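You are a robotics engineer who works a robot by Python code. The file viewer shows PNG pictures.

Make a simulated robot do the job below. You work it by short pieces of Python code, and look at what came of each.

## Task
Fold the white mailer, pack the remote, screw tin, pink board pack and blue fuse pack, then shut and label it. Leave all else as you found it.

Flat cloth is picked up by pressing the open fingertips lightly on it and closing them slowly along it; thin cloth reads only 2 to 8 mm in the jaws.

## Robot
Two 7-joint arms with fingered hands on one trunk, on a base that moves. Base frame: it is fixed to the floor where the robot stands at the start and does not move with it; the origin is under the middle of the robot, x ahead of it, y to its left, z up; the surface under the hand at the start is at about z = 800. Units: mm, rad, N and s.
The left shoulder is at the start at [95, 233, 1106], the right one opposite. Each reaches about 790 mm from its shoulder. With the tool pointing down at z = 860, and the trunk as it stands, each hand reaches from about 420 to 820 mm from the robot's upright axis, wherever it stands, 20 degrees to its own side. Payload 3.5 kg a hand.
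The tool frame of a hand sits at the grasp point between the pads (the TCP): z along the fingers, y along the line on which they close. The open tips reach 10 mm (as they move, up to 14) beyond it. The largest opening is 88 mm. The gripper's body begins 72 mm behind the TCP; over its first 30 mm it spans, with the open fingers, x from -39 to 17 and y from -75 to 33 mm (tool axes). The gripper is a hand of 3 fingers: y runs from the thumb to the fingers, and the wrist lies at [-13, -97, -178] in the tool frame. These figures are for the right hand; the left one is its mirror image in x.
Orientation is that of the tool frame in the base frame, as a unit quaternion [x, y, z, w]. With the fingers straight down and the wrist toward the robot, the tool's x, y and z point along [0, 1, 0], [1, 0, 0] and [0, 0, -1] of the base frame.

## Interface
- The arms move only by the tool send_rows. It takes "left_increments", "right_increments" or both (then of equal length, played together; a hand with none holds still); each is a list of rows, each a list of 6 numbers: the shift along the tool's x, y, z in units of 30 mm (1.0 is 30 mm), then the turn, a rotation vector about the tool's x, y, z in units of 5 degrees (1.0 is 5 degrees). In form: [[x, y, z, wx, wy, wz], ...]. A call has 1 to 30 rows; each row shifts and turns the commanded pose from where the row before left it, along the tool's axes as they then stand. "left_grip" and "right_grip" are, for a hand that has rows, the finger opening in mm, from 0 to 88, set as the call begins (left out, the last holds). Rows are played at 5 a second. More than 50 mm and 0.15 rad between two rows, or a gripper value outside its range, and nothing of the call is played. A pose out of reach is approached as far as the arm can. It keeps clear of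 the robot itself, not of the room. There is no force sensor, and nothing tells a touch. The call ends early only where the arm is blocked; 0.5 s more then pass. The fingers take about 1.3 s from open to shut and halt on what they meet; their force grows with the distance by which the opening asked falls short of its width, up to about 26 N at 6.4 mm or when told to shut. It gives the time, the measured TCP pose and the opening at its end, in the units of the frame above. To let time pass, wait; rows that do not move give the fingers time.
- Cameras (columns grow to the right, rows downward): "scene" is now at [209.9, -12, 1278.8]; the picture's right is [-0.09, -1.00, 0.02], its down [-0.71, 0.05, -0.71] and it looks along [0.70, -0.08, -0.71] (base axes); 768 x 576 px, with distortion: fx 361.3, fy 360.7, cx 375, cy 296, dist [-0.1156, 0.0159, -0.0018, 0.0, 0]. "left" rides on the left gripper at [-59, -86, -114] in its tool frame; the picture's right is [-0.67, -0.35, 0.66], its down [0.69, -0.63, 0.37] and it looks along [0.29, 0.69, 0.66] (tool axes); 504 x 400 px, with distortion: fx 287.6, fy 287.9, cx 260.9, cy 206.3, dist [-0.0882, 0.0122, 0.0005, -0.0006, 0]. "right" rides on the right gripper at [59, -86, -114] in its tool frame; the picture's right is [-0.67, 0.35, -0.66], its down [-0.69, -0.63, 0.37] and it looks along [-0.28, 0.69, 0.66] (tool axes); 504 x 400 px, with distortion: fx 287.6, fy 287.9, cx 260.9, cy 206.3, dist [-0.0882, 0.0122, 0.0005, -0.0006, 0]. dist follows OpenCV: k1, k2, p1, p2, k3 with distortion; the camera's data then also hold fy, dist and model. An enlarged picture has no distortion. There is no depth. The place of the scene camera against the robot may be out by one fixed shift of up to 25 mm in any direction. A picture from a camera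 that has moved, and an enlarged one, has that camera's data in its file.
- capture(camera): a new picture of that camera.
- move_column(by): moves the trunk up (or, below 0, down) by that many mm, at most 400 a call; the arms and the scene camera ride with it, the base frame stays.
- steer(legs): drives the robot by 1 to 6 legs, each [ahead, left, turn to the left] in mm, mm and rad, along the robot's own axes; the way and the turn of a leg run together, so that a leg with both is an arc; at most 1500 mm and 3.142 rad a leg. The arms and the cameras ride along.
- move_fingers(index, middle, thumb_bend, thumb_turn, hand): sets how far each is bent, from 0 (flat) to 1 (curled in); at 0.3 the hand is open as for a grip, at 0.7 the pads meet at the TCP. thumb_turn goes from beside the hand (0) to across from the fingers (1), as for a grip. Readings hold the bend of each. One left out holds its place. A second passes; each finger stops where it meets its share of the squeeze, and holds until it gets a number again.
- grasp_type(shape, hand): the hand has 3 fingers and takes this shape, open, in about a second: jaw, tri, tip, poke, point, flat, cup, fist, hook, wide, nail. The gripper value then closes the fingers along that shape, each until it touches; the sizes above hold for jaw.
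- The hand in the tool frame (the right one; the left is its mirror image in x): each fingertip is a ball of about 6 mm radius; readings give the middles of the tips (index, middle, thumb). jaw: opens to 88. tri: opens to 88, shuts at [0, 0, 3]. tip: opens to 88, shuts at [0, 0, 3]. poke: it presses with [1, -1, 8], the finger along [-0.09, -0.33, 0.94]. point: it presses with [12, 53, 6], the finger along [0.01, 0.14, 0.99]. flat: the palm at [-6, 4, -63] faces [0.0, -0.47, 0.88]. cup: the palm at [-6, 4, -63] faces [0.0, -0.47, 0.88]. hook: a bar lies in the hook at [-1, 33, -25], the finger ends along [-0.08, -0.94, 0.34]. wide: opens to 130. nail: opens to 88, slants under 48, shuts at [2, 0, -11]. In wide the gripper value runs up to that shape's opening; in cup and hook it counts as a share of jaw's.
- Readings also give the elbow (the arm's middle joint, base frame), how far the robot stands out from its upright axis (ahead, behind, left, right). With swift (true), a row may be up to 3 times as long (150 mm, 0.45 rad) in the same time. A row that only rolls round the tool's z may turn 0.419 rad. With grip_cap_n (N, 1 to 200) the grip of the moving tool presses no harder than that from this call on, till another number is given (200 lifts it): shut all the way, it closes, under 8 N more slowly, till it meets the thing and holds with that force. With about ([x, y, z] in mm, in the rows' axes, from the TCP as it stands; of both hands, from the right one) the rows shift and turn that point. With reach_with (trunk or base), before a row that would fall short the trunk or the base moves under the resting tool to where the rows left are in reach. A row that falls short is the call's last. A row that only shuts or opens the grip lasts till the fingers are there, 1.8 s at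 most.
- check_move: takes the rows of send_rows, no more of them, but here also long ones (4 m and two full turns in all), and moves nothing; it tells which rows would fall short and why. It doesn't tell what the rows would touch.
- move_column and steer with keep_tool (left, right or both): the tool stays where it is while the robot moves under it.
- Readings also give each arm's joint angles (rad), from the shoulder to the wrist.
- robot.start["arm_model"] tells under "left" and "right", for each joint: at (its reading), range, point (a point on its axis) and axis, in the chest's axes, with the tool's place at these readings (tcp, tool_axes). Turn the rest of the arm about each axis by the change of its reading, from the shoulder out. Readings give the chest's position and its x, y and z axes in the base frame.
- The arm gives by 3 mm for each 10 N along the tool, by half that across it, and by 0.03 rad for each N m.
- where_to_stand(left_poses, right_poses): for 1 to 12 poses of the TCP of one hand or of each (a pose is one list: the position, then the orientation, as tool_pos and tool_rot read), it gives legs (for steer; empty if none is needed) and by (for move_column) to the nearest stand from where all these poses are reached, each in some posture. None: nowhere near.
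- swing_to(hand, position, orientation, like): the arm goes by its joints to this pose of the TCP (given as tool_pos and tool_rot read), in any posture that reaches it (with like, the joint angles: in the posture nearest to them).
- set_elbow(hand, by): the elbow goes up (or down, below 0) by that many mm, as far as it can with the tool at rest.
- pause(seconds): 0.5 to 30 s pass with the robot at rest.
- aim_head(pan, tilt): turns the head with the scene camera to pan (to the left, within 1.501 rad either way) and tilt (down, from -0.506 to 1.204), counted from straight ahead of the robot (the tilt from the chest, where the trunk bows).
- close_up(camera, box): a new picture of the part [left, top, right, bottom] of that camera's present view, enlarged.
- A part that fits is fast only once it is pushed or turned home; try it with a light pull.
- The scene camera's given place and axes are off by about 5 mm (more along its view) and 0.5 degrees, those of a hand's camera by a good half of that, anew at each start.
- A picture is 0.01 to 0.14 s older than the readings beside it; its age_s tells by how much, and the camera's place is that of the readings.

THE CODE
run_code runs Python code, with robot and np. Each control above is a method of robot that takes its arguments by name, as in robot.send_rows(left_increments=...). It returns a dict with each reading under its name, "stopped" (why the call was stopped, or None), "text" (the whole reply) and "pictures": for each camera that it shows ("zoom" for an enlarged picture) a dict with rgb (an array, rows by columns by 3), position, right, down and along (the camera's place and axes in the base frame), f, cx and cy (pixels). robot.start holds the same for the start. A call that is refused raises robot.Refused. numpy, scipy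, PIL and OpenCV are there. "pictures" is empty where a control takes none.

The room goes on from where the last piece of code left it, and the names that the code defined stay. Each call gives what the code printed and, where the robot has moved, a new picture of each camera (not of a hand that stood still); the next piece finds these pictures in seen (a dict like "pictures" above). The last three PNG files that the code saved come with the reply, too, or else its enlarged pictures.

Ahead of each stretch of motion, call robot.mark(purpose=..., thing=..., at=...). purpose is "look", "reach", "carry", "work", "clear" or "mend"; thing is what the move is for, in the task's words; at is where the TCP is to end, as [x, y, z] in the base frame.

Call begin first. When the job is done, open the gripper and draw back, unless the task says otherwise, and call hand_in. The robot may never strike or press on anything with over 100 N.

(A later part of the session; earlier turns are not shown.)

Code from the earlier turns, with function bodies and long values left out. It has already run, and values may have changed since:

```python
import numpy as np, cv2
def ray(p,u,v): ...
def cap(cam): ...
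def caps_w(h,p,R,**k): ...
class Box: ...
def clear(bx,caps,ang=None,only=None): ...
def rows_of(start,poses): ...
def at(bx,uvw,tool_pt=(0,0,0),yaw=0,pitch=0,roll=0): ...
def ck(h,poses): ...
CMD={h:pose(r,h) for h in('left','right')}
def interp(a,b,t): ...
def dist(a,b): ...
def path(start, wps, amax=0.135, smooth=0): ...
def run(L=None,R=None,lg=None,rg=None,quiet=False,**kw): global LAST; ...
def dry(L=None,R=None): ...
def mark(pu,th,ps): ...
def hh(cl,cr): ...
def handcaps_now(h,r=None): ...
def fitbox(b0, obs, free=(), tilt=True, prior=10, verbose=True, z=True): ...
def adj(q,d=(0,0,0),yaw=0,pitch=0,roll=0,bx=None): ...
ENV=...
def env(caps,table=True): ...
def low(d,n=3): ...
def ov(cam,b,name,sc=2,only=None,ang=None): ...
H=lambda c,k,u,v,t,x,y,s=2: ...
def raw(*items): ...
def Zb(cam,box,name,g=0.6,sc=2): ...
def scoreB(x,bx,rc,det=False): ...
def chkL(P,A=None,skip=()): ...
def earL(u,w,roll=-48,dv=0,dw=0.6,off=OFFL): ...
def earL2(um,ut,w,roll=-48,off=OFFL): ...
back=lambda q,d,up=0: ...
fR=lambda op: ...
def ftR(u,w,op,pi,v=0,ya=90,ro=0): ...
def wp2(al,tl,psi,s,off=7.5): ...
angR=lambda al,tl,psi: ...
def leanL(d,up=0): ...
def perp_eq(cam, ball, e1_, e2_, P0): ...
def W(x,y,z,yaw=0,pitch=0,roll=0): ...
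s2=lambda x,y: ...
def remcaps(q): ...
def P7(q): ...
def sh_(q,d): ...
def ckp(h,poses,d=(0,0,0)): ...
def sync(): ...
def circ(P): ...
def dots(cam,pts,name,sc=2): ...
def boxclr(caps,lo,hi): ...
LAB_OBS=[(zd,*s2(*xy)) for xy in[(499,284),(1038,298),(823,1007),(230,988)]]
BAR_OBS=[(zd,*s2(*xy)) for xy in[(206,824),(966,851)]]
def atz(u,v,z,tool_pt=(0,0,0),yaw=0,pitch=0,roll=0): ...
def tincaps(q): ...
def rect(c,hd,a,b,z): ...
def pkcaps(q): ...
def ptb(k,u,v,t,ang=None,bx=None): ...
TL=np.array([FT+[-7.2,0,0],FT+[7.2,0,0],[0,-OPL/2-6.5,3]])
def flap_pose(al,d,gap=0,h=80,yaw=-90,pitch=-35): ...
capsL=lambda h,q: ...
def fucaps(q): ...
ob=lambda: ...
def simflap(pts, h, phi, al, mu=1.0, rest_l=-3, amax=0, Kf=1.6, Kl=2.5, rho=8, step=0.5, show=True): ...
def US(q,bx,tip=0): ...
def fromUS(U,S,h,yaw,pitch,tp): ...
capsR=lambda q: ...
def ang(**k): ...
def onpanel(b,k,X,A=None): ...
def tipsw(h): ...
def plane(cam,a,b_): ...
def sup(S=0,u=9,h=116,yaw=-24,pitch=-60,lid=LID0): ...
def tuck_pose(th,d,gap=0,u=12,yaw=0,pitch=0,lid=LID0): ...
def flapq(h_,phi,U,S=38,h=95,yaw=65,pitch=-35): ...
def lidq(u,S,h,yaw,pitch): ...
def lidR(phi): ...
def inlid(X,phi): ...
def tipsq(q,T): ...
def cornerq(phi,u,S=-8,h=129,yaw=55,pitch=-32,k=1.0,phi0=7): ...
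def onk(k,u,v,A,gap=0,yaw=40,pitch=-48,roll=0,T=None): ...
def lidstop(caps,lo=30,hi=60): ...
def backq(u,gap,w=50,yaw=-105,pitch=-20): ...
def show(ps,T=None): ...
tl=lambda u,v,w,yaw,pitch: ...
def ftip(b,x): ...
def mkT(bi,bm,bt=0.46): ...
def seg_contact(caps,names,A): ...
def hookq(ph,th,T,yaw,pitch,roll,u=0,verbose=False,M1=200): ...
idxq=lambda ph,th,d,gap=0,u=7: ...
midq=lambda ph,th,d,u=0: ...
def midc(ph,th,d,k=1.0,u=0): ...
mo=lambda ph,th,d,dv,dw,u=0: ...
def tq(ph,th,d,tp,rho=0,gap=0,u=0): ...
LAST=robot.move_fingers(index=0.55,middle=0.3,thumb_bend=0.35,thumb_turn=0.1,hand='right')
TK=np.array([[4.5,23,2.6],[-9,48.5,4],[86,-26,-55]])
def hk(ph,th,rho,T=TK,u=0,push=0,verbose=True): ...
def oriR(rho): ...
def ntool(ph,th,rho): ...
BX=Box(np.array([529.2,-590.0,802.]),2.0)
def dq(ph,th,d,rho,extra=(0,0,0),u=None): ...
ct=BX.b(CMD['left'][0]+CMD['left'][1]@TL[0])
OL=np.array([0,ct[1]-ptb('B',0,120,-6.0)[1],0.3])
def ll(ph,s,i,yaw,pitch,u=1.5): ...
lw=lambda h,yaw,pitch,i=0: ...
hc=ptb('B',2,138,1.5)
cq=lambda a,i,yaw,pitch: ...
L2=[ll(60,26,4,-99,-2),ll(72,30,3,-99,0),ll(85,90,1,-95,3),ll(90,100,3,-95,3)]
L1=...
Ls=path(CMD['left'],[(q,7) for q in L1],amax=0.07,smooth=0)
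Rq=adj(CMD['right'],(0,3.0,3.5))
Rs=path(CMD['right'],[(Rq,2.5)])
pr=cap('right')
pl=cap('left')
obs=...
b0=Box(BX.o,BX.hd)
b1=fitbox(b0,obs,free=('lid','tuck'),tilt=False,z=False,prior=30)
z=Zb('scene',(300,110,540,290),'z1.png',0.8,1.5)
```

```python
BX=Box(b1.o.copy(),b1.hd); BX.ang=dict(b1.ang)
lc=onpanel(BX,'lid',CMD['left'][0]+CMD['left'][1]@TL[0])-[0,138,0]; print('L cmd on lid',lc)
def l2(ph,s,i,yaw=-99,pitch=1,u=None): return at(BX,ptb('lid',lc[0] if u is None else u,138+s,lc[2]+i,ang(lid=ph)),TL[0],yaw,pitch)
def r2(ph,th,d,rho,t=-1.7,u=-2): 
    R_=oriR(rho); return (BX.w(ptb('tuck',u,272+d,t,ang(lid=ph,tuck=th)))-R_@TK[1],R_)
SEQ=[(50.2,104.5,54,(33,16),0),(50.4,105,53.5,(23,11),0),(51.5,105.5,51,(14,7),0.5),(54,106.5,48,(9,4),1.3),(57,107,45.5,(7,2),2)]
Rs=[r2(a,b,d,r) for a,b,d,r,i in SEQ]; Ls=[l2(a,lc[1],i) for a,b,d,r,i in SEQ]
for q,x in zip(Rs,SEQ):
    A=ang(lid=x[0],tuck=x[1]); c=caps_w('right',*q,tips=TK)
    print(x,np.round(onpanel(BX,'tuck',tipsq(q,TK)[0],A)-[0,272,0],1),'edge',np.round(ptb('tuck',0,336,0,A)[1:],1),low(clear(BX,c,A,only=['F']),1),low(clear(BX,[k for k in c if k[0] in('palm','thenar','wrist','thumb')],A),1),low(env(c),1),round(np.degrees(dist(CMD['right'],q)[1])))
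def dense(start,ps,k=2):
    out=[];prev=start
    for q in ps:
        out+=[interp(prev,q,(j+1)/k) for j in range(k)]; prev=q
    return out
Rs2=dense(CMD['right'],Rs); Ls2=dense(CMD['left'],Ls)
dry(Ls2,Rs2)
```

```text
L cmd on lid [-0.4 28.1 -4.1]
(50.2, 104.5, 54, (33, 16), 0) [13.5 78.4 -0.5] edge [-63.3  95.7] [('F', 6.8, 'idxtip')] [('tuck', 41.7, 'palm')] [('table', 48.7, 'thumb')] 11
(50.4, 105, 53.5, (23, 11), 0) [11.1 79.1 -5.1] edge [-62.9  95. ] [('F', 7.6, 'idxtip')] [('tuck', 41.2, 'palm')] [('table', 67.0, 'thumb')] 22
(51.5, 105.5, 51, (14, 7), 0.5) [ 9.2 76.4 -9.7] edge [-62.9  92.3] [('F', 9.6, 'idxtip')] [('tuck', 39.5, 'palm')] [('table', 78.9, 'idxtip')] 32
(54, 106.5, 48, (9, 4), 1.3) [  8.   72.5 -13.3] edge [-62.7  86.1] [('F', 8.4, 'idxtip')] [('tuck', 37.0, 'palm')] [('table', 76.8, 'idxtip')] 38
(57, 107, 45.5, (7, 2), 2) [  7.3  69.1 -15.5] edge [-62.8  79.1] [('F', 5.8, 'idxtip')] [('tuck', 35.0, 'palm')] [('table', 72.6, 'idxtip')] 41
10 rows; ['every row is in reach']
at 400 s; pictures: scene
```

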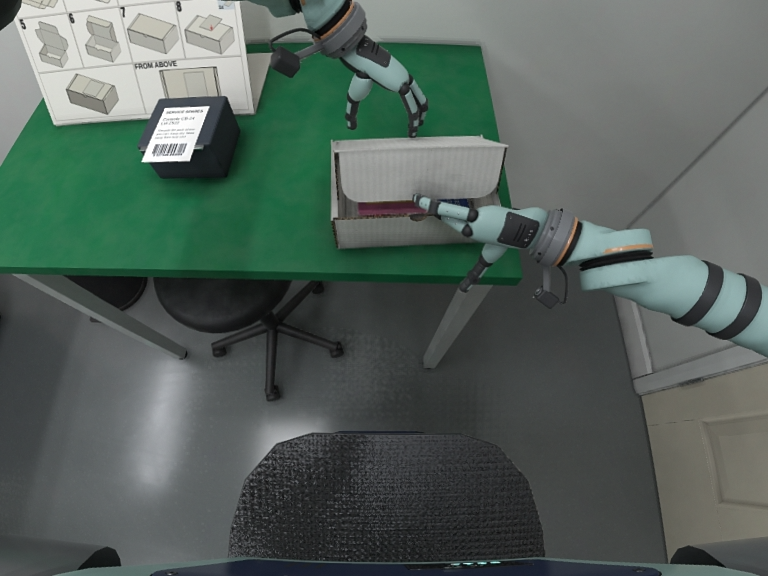

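```python
mark('work','white mailer: lower the lid with the tuck held in',Rs2[-1])
run(Ls2,Rs2)
z=Zb('scene',(300,110,540,290),'z1.png',0.8,1.5)
BX.ang=ang(lid=57,tuck=107)
pr=cap('right'); pl=cap('left'); ov(pr,BX,'z2.png'); ov(z,BX,'z3.png',1.5)
print(onpanel(BX,'tuck',tipsw('right'))-[0,272,0]); print(onpanel(BX,'lid',tipsw('left'))-[0,138,0])
```

```text
left uvw [-39.6  57.5  94.1] err [-0.7 -0.5  2. ] rot(deg) [-0.1 -0.3  0.1] open 68.7 [0.4, 0.39, 0.39, 0.98] tips [[-4.1, 39.0, 2.3], [10.6, 40.1, 3.7], [0.1, -40.8, 2.6]]
right uvw [ 26.4 -83.9  63.4] err [ 0.9 -0.5 -0.3] rot(deg) [-0.2 -0.1  0.2] open 98.2 [0.57, 0.34, 0.35, 0.15] tips [[0.4, 22.8, -0.4], [-1.1, 46.1, 1.8], [87.2, -24.9, -54.0]]
t 402.1 stopped None chest [39.4, -547.8, 1094.6]
[[  12.2   66.8  -14.6]
 [  -2.7   49.3   -9.8]
 [  25.7  104.  -120. ]]
[[ -1.7  29.8  -5.7]
 [  1.6  16.8 -12.1]
 [-79.9  16.1 -15. ]]
at 402 s; pictures: scene, right, left, z1.png, z2.png, z3.png
```

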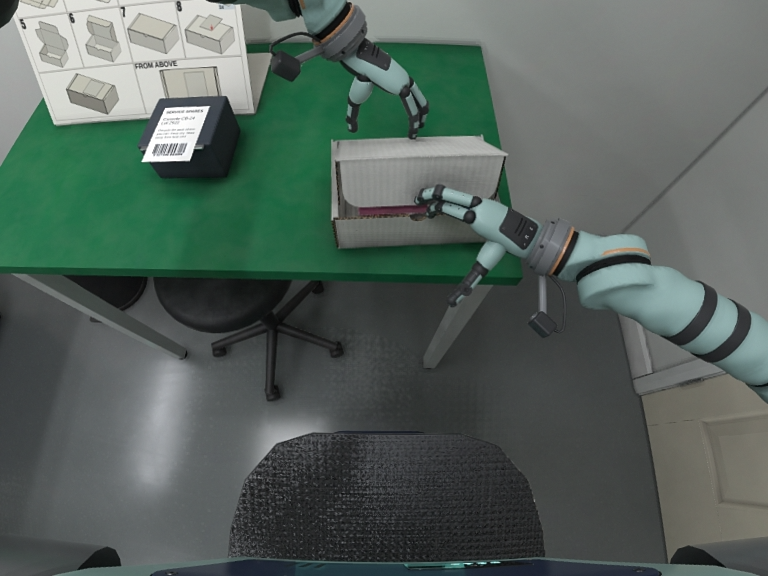

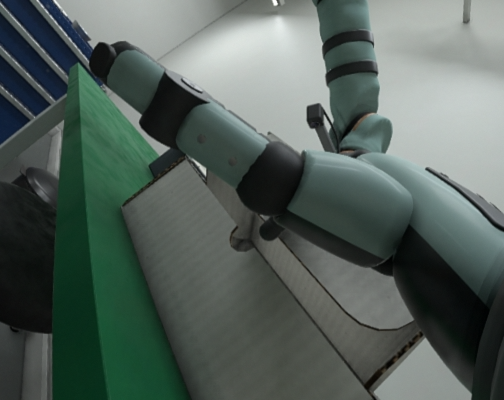

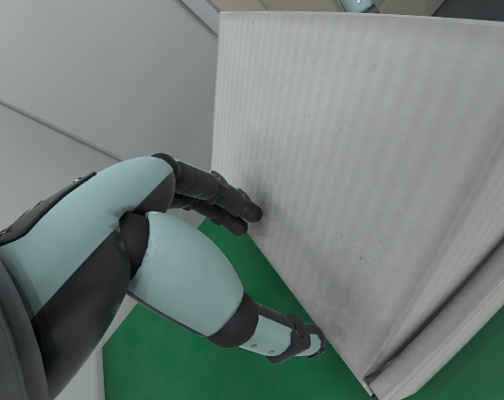

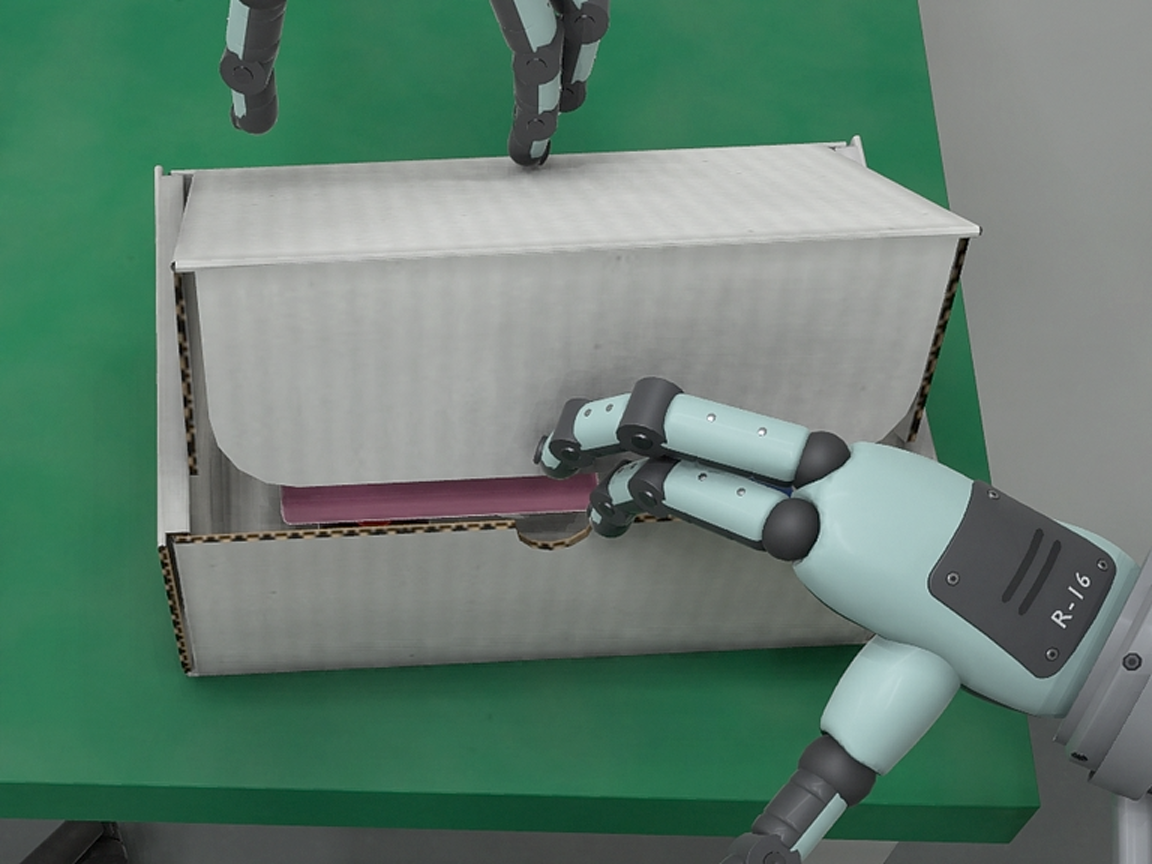

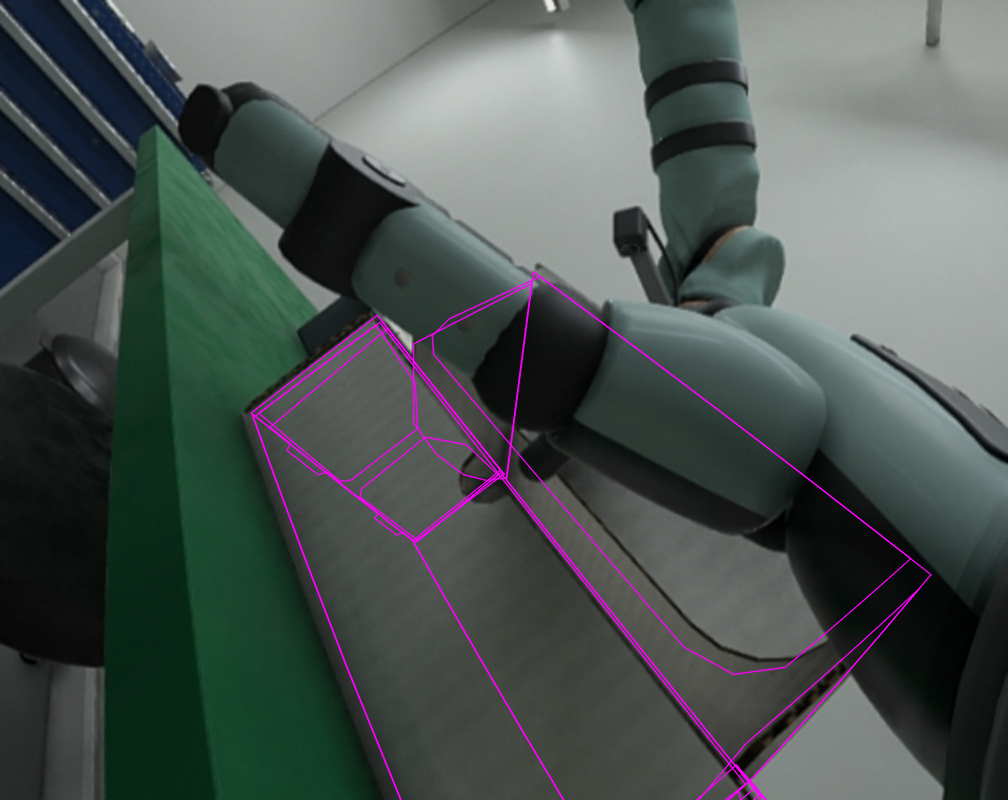

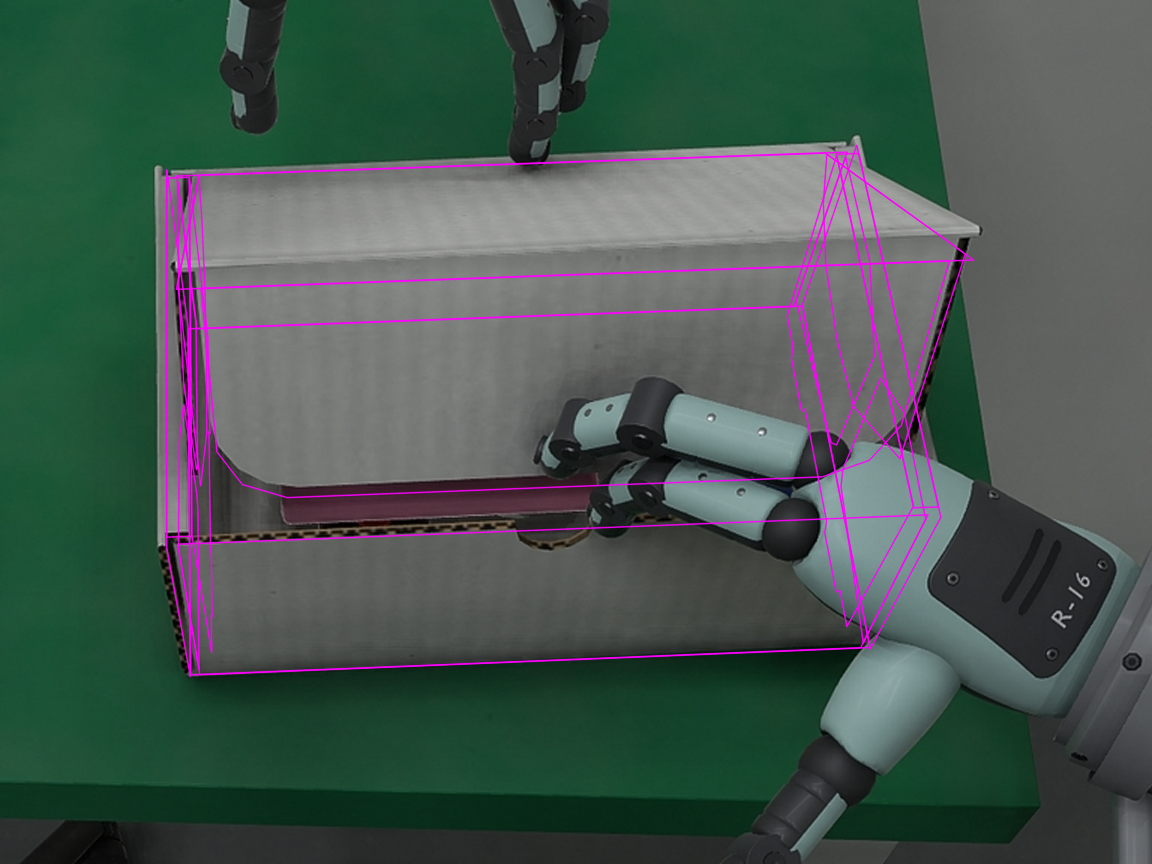

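```python
obs=[H(pr,'oL',-108,-70.5,0,243,414),H(pr,'tuck',74,336,1.5,707,632),H(pr,'F',105,-138,1.5,748,795),H(pr,'lid',-98,272,1.5,538,265),H(pl,'lid',98,272,1.5,220,12,1),
     H(z,'F',-105,-138,1.5,171,539,1.5),H(z,'oL',-108,-70.5,0,188,675,1.5),H(z,'tuck',-74,336,1.5,280,485,1.5),H(z,'lid',-98,272,1.5,174,266,1.5),H(z,'lid',98,272,1.5,979,231,1.5),H(z,'dL',-158,245,1.5,194,473,1.5),H(z,'dR',158,245,1.5,912,440,1.5),H(z,'B',-105,138,1.5,165,172,1.5),H(z,'B',105,138,1.5,851,143,1.5)]
b0=Box(BX.o,BX.hd); b0.ang=ang(lid=54,tuck=104)
b1=fitbox(b0,obs,free=('lid','tuck'),tilt=False,z=False,prior=30)
print(onpanel(b1,'tuck',tipsw('right'))-[0,272,0]); print(onpanel(b1,'lid',tipsw('left'))-[0,138,0])
print(ptb('tuck',0,336,0,b1.ang))
# direct triangulation: tuck edge and wall top at the left and right
def lineint(c1,a1,a2,c2,b1_,b2_):
    n1=np.cross(ray(c1,*a1),ray(c1,*a2)); n2=np.cross(ray(c2,*b1_),ray(c2,*b2_)); out=[]
    for u in (-70,0,70):
        A=np.array([n1,n2,BX.R[:,0]]); out.append(BX.b(np.linalg.solve(A,[n1@c1['position'],n2@c2['position'],BX.R[:,0]@BX.o+u])))
    return np.round(out,1)
zz=Zb('right',(170,130,420,400),'z2.png',0.55,2)
```

```text
o [ 531.3 -592.   802. ] rel [0.1 0.4 0. ] hd 2.4 tilt [0. 0. 0.] {'oL': 90.0, 'tL': 90.0, 'iL': 90.0, 'F': 91.0, 'B': 91.0, 'eBR': 87.4, 'eFR': 87.0, 'lid': 54.5, 'dR': 90.0, 'oR': 90.0, 'eFL': 90.0, 'eBL': 90.0, 'tR': 90.0, 'iR': 90.0, 'dL': 90.0, 'tuck': 105.9}
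res [3.6 1.2 2.3 3.6 4.3 2.7 0.7 2.  0.5 0.4 1.6 2.1 3.8 3.1]
[[  11.8   73.5  -12.2]
 [  -3.1   55.7   -8.4]
 [  24.8  117.3 -115.1]]
[[ -1.6  30.3  -4.2]
 [  1.9  17.7 -11.1]
 [-79.7  16.8 -14.3]]
[  0.  -63.5  85.2]
at 402 s; pictures: z2.png
```

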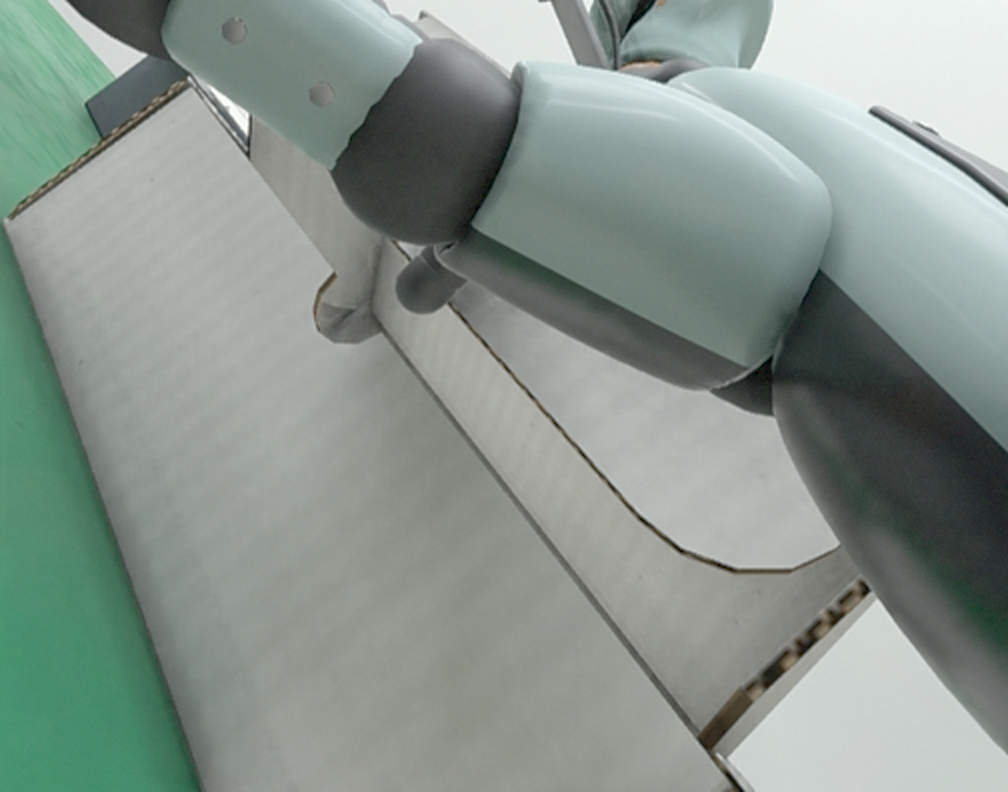

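```python
BX=Box(b1.o.copy(),b1.hd); BX.ang=dict(b1.ang)
print(onpanel(BX,'tuck',tipsq(CMD['right'],TK))[1]-[0,272,0],onpanel(BX,'lid',CMD['left'][0]+CMD['left'][1]@TL[0])-[0,138,0])
SEQ=[(57,107.5,49,0.2,30,4.0),(60,108,45,0.7,32,4.8),(63,107.5,41,0.9,34,5.3),(67,105,35,0.7,37,5.8)]
Rs=[r2(a,b,d,(7,2),t) for a,b,d,t,s,i in SEQ]; Ls=[l2(a,s,i) for a,b,d,t,s,i in SEQ]
Tn=np.array(LAST['right_fingertips'])
for q,x in zip(Rs,SEQ):
    A=ang(lid=x[0],tuck=x[1]); c=caps_w('right',*q,tips=Tn)
    print(x,np.round(BX.b(q[0]),1),'edge',np.round(ptb('tuck',0,336,0,A)[1:],1),low(clear(BX,c,A,only=['F']),1))
print(BX.b(CMD['right'][0]),[np.round(BX.b(q[0]),1).tolist() for q in [CMD['left']]+Ls])
```

```text
[-2.3 51.4 -0.6] [-0.3 28.6 -0.6]
(57, 107.5, 49, 0.2, 30, 4.0) [ 25.4 -82.1  59.7] edge [-62.3  78.9] [('F', 2.4, 'idxtip')]
(60, 108, 45, 0.7, 32, 4.8) [ 25.4 -81.5  56.8] edge [-62.1  71.9] [('F', -0.1, 'idxtip')]
(63, 107.5, 41, 0.9, 34, 5.3) [ 25.4 -82.   54.1] edge [-62.6  65.2] [('F', -0.9, 'idxtip')]
(67, 105, 35, 0.7, 37, 5.8) [ 25.4 -84.2  51.4] edge [-64.7  56.3] [('F', 1.1, 'idxtip')]
[ 25.  -83.9  63.7] [[-38.7, 57.8, 92.1], [-38.9, 55.4, 91.4], [-38.9, 52.4, 90.4], [-38.9, 49.5, 89.3], [-38.9, 45.6, 87.8]]
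at 402 s; pictures: none, as the robot has not moved
```

```python
SEQ=[(57,107.5,48,0.2,30,4.0,(2,1)),(60,108,43.5,0.7,32,4.8,(-3,0)),(63,107.5,39,0.9,34,5.3,(-6,0)),(67,105,33,0.7,37,5.8,(-7,0))]
Rs=[r2(a,b,d,r,t) for a,b,d,t,s,i,r in SEQ]; Ls=[l2(a,s,i) for a,b,d,t,s,i,r in SEQ]
cl=[low(clear(BX,caps_w('right',*q,tips=Tn),ang(lid=x[0],tuck=x[1]),only=['F']),1) for q,x in zip(Rs,SEQ)]; print(cl)
assert min(c[0][1] for c in cl)>1.5
Rs2=dense(CMD['right'],Rs); Ls2=dense(CMD['left'],Ls)
t_=robot.check_move(left_increments=rows_of(CMD['left'],Ls2),right_increments=rows_of(CMD['right'],Rs2))['text']; print(t_[:200]); assert 'every row is in reach' in t_
mark('work','white mailer: feed the tuck in behind the front wall',Rs2[-1])
run(Ls2,Rs2)
z=Zb('scene',(300,110,540,290),'z1.png',0.8,1.5)
zz=Zb('right',(170,130,420,400),'z2.png',0.55,2)
```

```text
[[('F', 5.0, 'idxtip')], [('F', 4.7, 'idxtip')], [('F', 4.8, 'idxtip')], [('F', 5.6, 'idxtip')]]
every row is in reach
left fingertips at the last pose, as now bent (base frame): [[566.0, -589.0, 886.0], [580.0, -592.0, 885.0], [579.0, -510.0, 888.0]]
right fingertips at the last pose, as now ben
left uvw [-37.9  46.   91.4] err [0.9 0.4 3.6] rot(deg) [ 0.  -0.4  0.6] open 68.7 [0.38, 0.39, 0.39, 0.98] tips [[-5.1, 41.2, 2.6], [10.6, 40.1, 3.7], [0.1, -40.8, 2.6]]
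right uvw [ 24.5 -93.   59.9] err [ 0.2 -1.4  0.7] rot(deg) [0.1 0.2 0.1] open 98.2 [0.57, 0.37, 0.35, 0.15] tips [[0.4, 22.8, -0.4], [-1.7, 42.5, 1.8], [87.2, -24.9, -54.0]]
t 404.1 stopped None chest [39.8, -546.9, 1092.3]
at 404 s; pictures: scene, right, left, z1.png, z2.png
```

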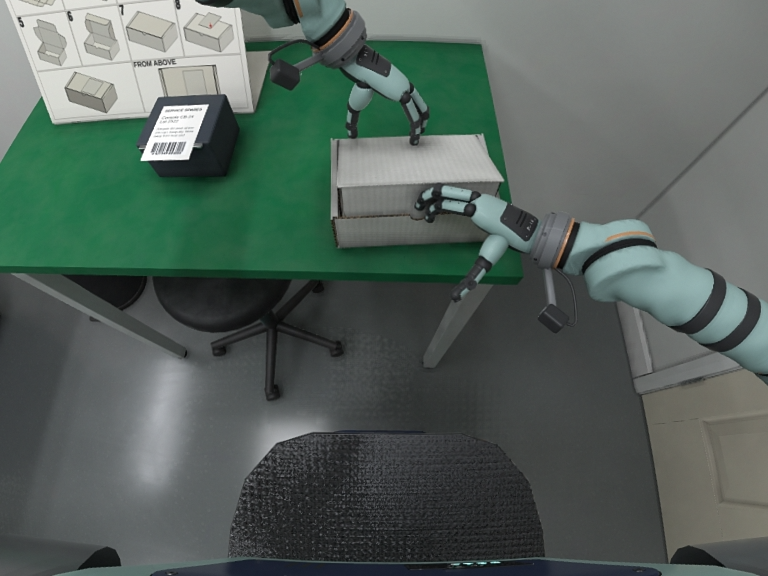

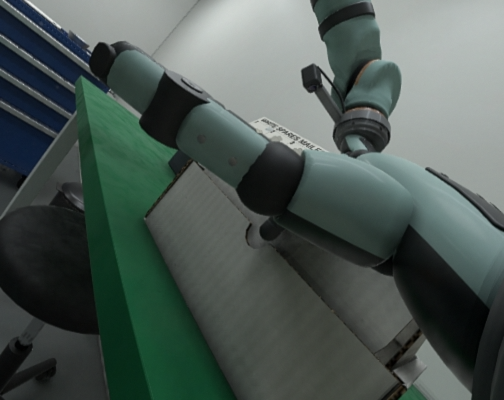

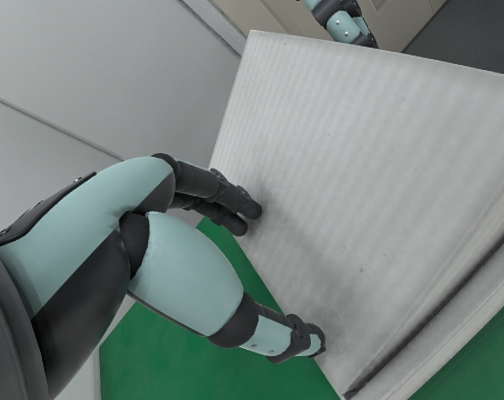

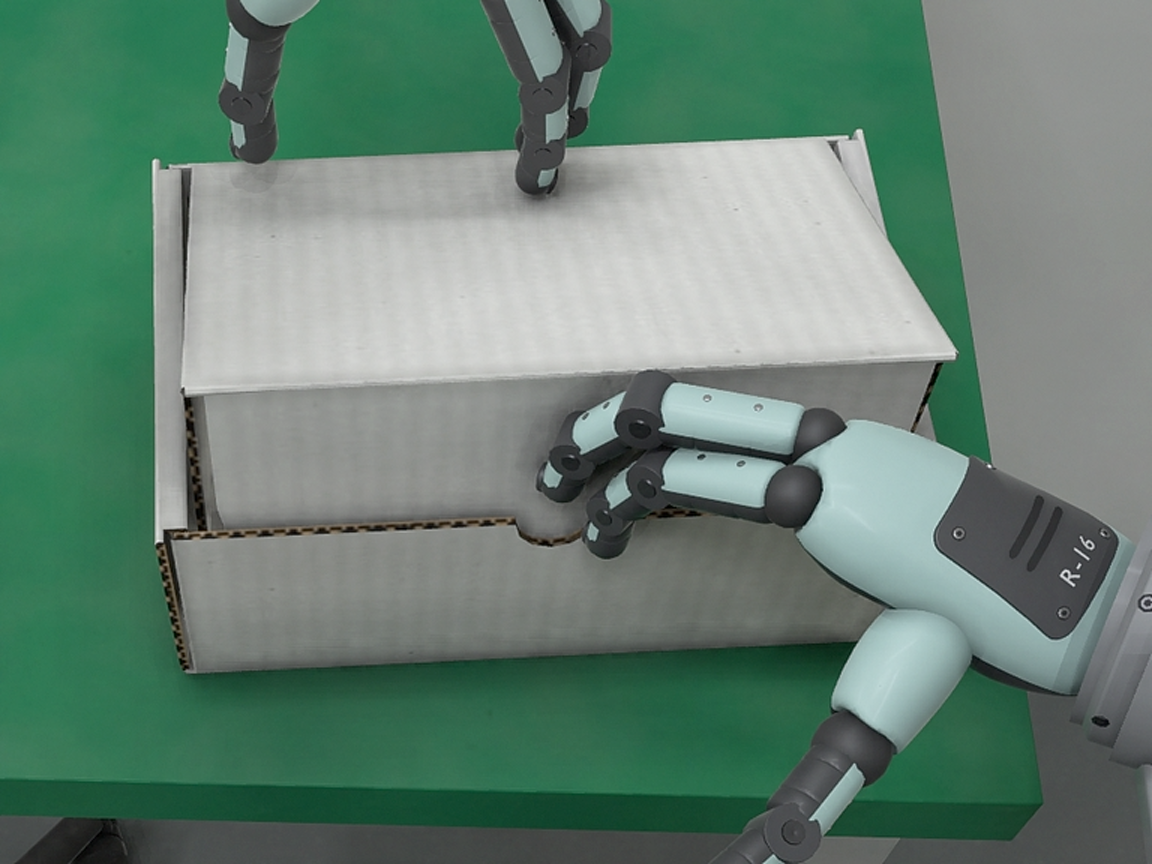

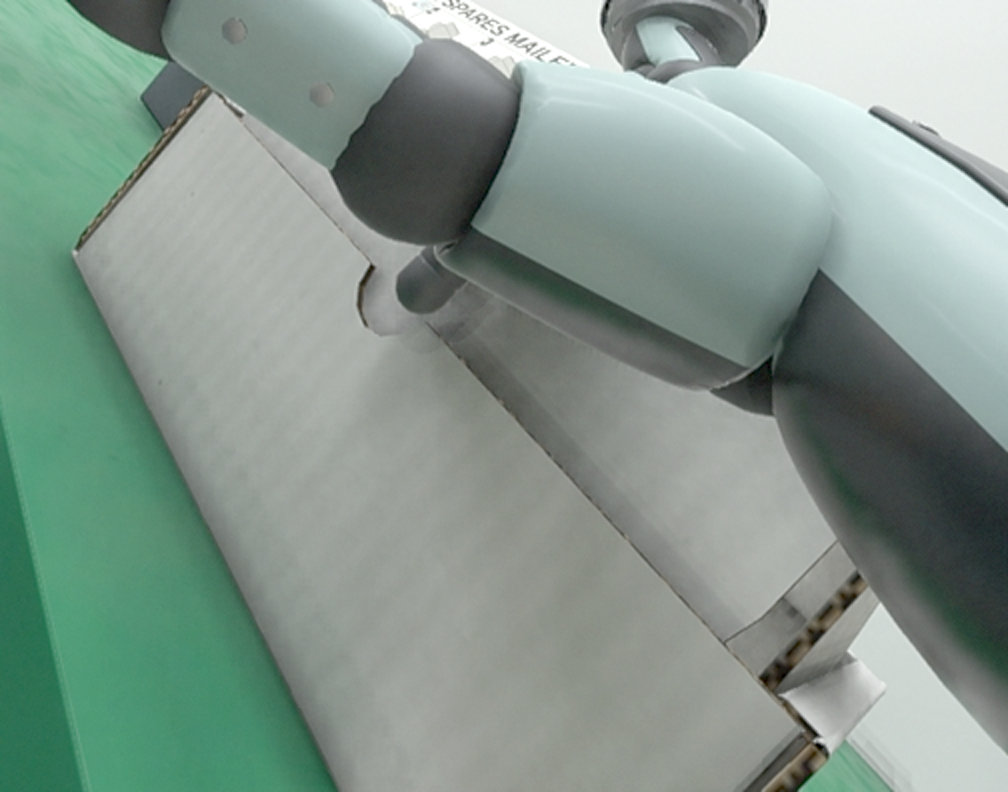

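```python
obs=[H(z,'F',-105,-138,1.5,168,535,1.5),H(z,'oL',-108,-70.5,0,186,672,1.5),H(z,'lid',-98,272,1.5,183,390,1.5),H(z,'lid',98,272,1.5,956,356,1.5),H(z,'B',-105,138,1.5,162,166,1.5),H(z,'B',105,138,1.5,852,135,1.5),H(zz,'oL',-108,-70.5,0,74,254)]
b0=Box(BX.o,BX.hd); b0.ang=ang(lid=67,tuck=104)
b1=fitbox(b0,obs,free=('lid',),tilt=False,z=False,prior=30)
BX.ang=ang(lid=b1.ang['lid'],tuck=102)
Tn=np.array(LAST['right_fingertips']); Tn[1]=[-6,46,2]
def ri(uvw,rho): R_=oriR(rho); return (BX.w(np.array(uvw,float))-R_@Tn[0],R_)
onl=lambda ph,s,i,u=4: ptb('lid',u,138+s,-6+i,ang(lid=ph))
print(BX.b(tipsq(CMD['right'],Tn)),ptb('lid',0,272,0),onl(67,119,0),onl(90,119,0))
ph=BX.ang['lid']
WPs=[(ri((6,-95,84),(-7,0)),12),(ri((5,-92,118),(-7,0)),24),(ri((4,-72,137),(-7,0)),24),(ri(onl(ph,119,-9),(-7,0)),20),(ri(onl(ph+3,119,0),(-7,0)),12),(ri(onl(80,119,1),(-7,0)),12),(ri(onl(88,119,1.5),(-7,0)),9),(ri(onl(90,119,4),(-7,0)),4)]
Rs=path(CMD['right'],WPs,smooth=1)
for q in Rs:
    c=caps_w('right',*q,tips=Tn); print(np.round(BX.b(tipsq(q,Tn)[0])),low(clear(BX,c),2),hh(handcaps_now('left'),c)[0])
print(ck('right',Rs))
```

```text
o [ 532.6 -591.8  802. ] rel [-0.2  1.3  0. ] hd 2.7 tilt [0. 0. 0.] {'oL': 90.0, 'tL': 90.0, 'iL': 90.0, 'F': 91.0, 'B': 91.0, 'eBR': 87.4, 'eFR': 87.0, 'lid': 68.9, 'dR': 90.0, 'oR': 90.0, 'eFL': 90.0, 'eBL': 90.0, 'tR': 90.0, 'iR': 90.0, 'dL': 90.0, 'tuck': 104.0}
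res [2.6 0.5 0.6 1.3 3.3 2.8 4.5]
[[  10.7  -81.4   74.5]
 [  -1.   -64.5   87.2]
 [  23.5 -191.9   92.2]] [  0.  -56.5 116.9] [  4.  -38.7 121. ] [  4.  -50.3  74.9]
[  8. -89.  83.] [('tuck', 4.1, 'midtip'), ('lid', 11.6, 'mid')] 93.9
[  6. -93.  96.] [('tuck', 9.6, 'midtip'), ('lid', 12.3, 'midtip')] 97.9
[  5. -89. 115.] [('tuck', 11.5, 'midtip'), ('lid', 12.3, 'midtip')] 93.7
[  4. -76. 129.] [('tuck', 15.5, 'idxtip'), ('lid', 16.5, 'idxtip')] 82.1
[  4. -59. 131.] [('lid', 8.3, 'idxtip'), ('tuck', 9.2, 'idxtip')] 65.5
[  4. -46. 126.] [('lid', 6.1, 'idxtip'), ('tuck', 8.3, 'idxtip')] 51.7
[  4. -42. 118.] [('lid', -0.7, 'idxtip'), ('tuck', 7.7, 'idxtip')] 47.2
[  4. -44. 107.] [('lid', -4.8, 'idxtip'), ('tuck', 3.9, 'idx')] 49.4
[  4. -47.  97.] [('lid', -7.0, 'idx'), ('tuck', -0.0, 'idx')] 52.6
[  4. -49.  88.] [('lid', -7.0, 'idx'), ('tuck', -2.7, 'idx')] 54.2
[  4. -50.  80.] [('lid', -8.0, 'idx'), ('tuck', -7.9, 'idx')] 55.2
[  4. -50.  75.] [('tuck', -8.0, 'idx'), ('lid', -7.0, 'mid')] 55.9
[  4. -50.  71.] [('tuck', -8.6, 'palm'), ('lid', -8.0, 'mid')] 56.2
every row is in reach
at 404 s; pictures: scene
```

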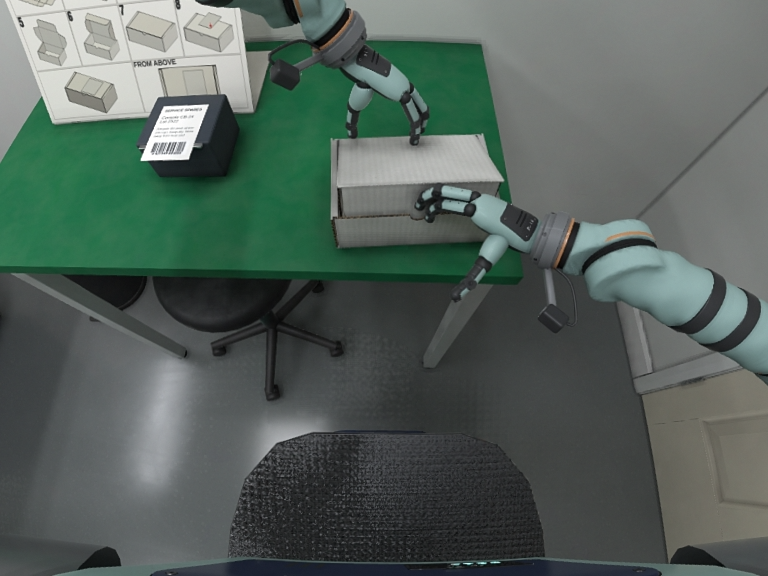

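```python
print(low(clear(BX,[k for k in caps_w('right',*Rs[-1],tips=Tn) if k[0] not in('idx','idxtip')],ang(lid=90,tuck=90)),3))
mark('work','white mailer: press the lid shut',Rs[-1])
run(None,Rs)
z=Zb('scene',(300,110,540,290),'z1.png',0.8,1.5)
BX.ang=ang(lid=90,tuck=91)
pr=cap('right'); pl=cap('left'); ov(pr,BX,'z2.png'); ov(pl,BX,'z3.png')
print(BX.b(tipsw('right')),BX.b(tipsw('left')))
```

```text
[('lid', 7.9, 'midtip'), ('F', 21.9, 'thenar'), ('tuck', 26.0, 'thenar')]
left uvw [-37.9  45.5  87.4] err [ 1.  -0.1 -0.4] rot(deg) [0.2 0.  0.2] open 69.3 [0.39, 0.39, 0.39, 0.98] tips [[-4.4, 40.1, 2.9], [10.6, 40.1, 3.7], [0.1, -40.8, 2.6]]
right uvw [ 17.4 -60.6  56.5] err [-0.1 -0.1  0.9] rot(deg) [0.2 0.4 0.3] open 99.2 [0.55, 0.34, 0.35, 0.15] tips [[-1.5, 25.5, -0.8], [-3.1, 45.2, 2.1], [87.2, -24.9, -54.0]]
t 407.0 stopped None chest [40.2, -546.9, 1092.3]
[[   3.6  -47.8   73.8]
 [  -8.9  -36.5   84.5]
 [  17.4 -161.    89.1]] [[  1.   35.   83.8]
 [  3.3  49.9  83. ]
 [-78.2  51.9  85.5]]
at 407 s; pictures: scene, right, left, z1.png, z2.png, z3.png
```

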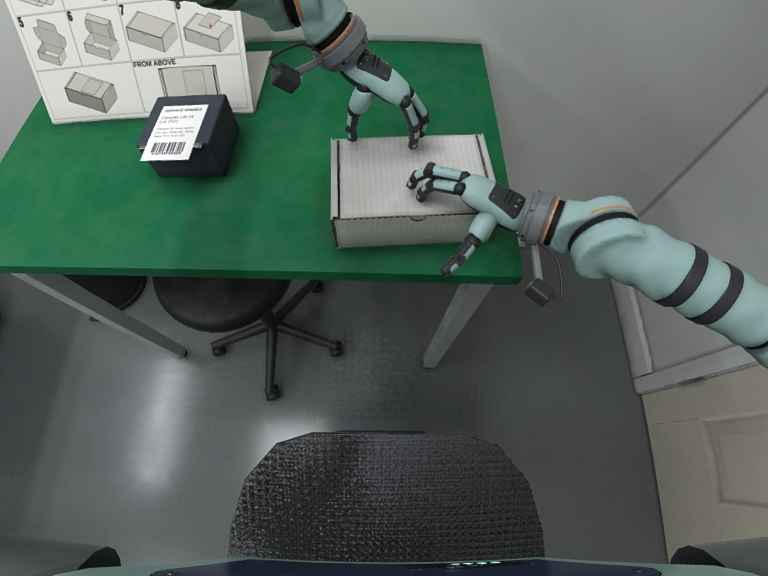

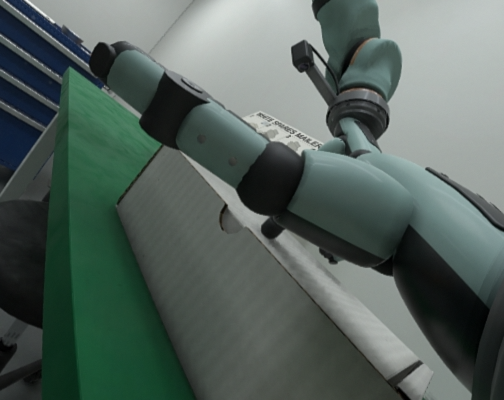

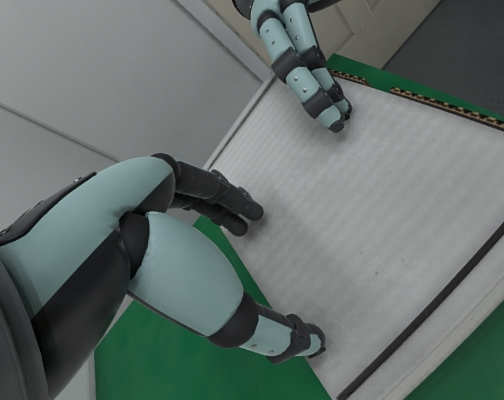

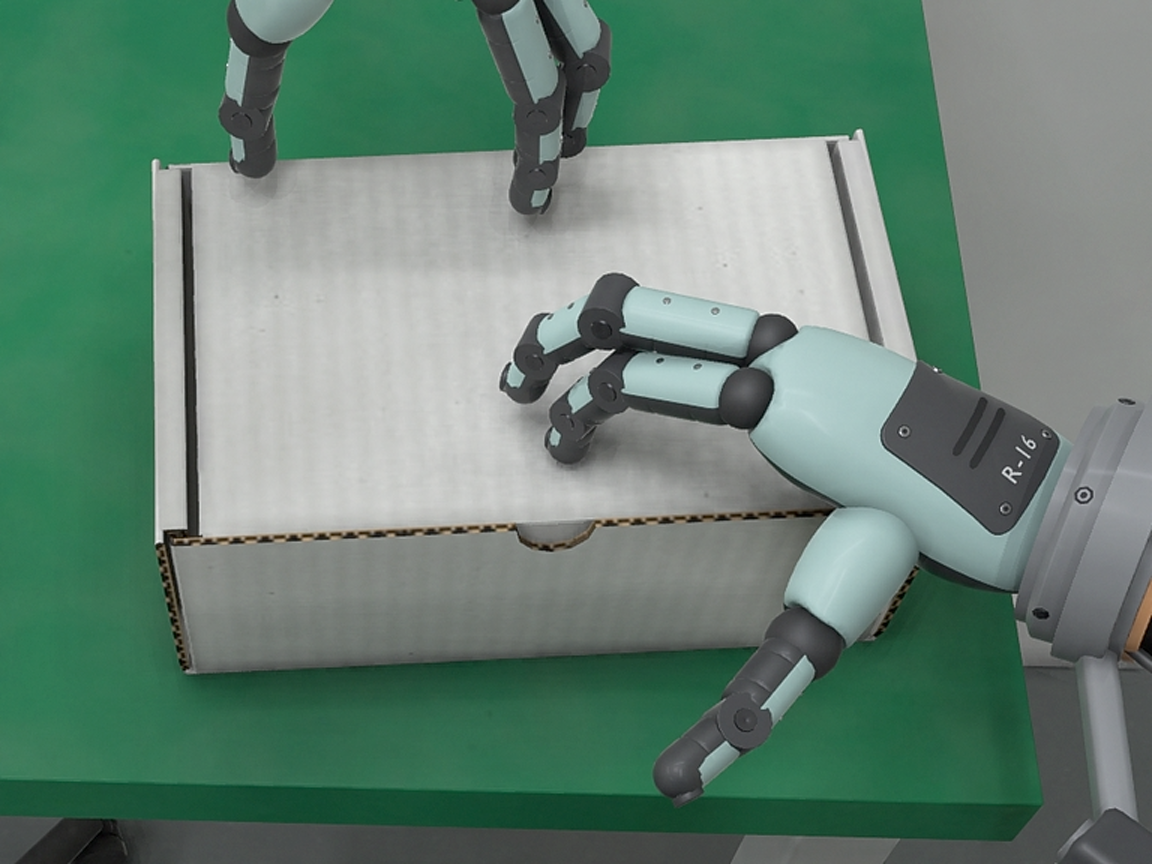

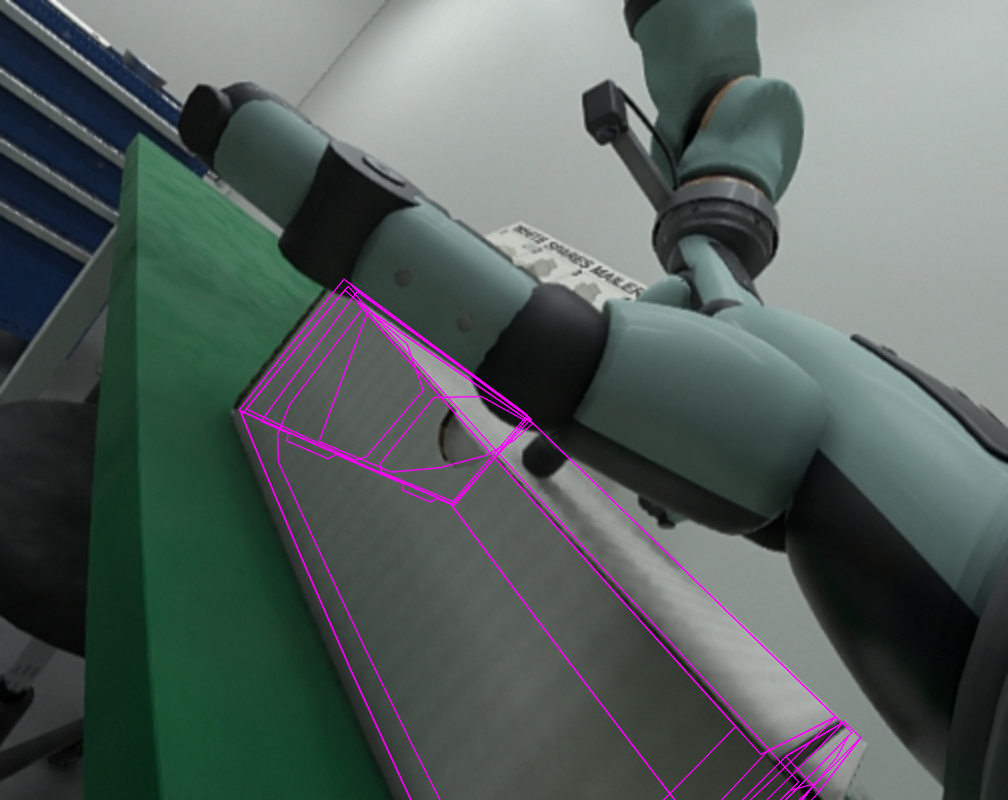

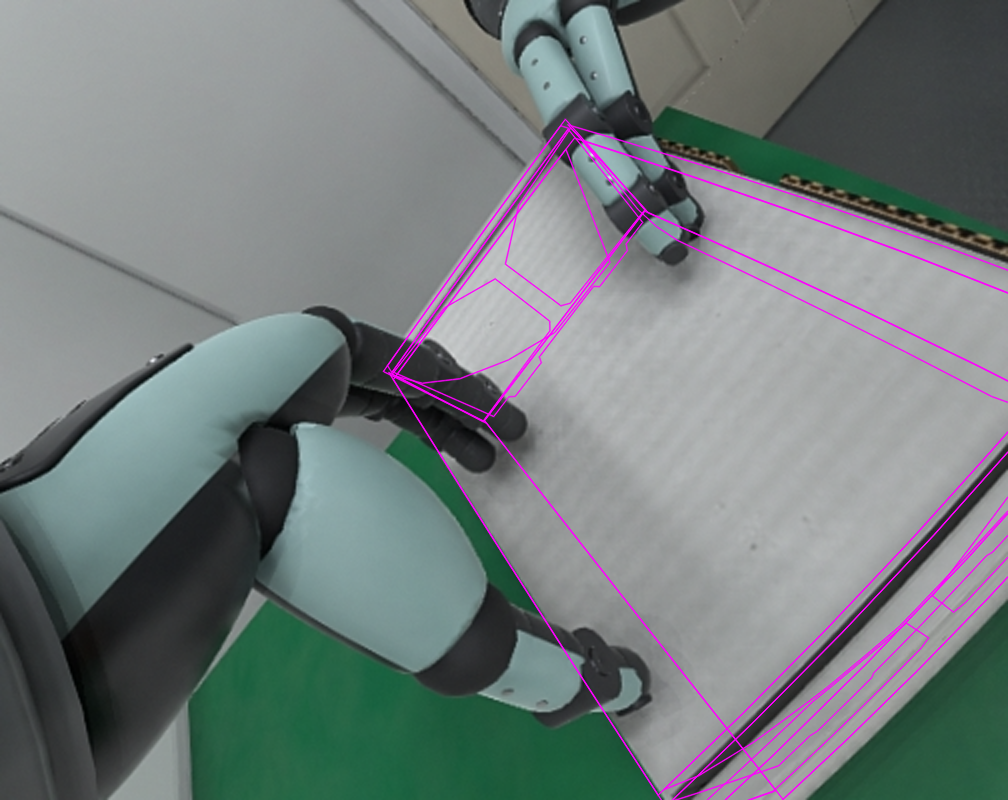

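```python
zl=Zb('scene',(125,85,250,190),'z1.png',0.9,1.5)
zp=Zb('scene',(20,0,260,130),'z2.png',1.0,1.5)
print(LAB_OBS[0] if not isinstance(LAB_OBS[0],tuple) else [type(x) for x in LAB_OBS[0]], len(LAB_OBS),len(BAR_OBS)); print(ENV)
```

```text
[<class 'dict'>, <class 'float'>, <class 'float'>] 4 2
{'disp': ((588, -308, 800), (725, -178, 878)), 'label': ((555, -284, 874), (680, -200, 880)), 'poster': ((750, -326, 800), (760, 100, 820))}
at 407 s; pictures: z1.png, z2.png
```

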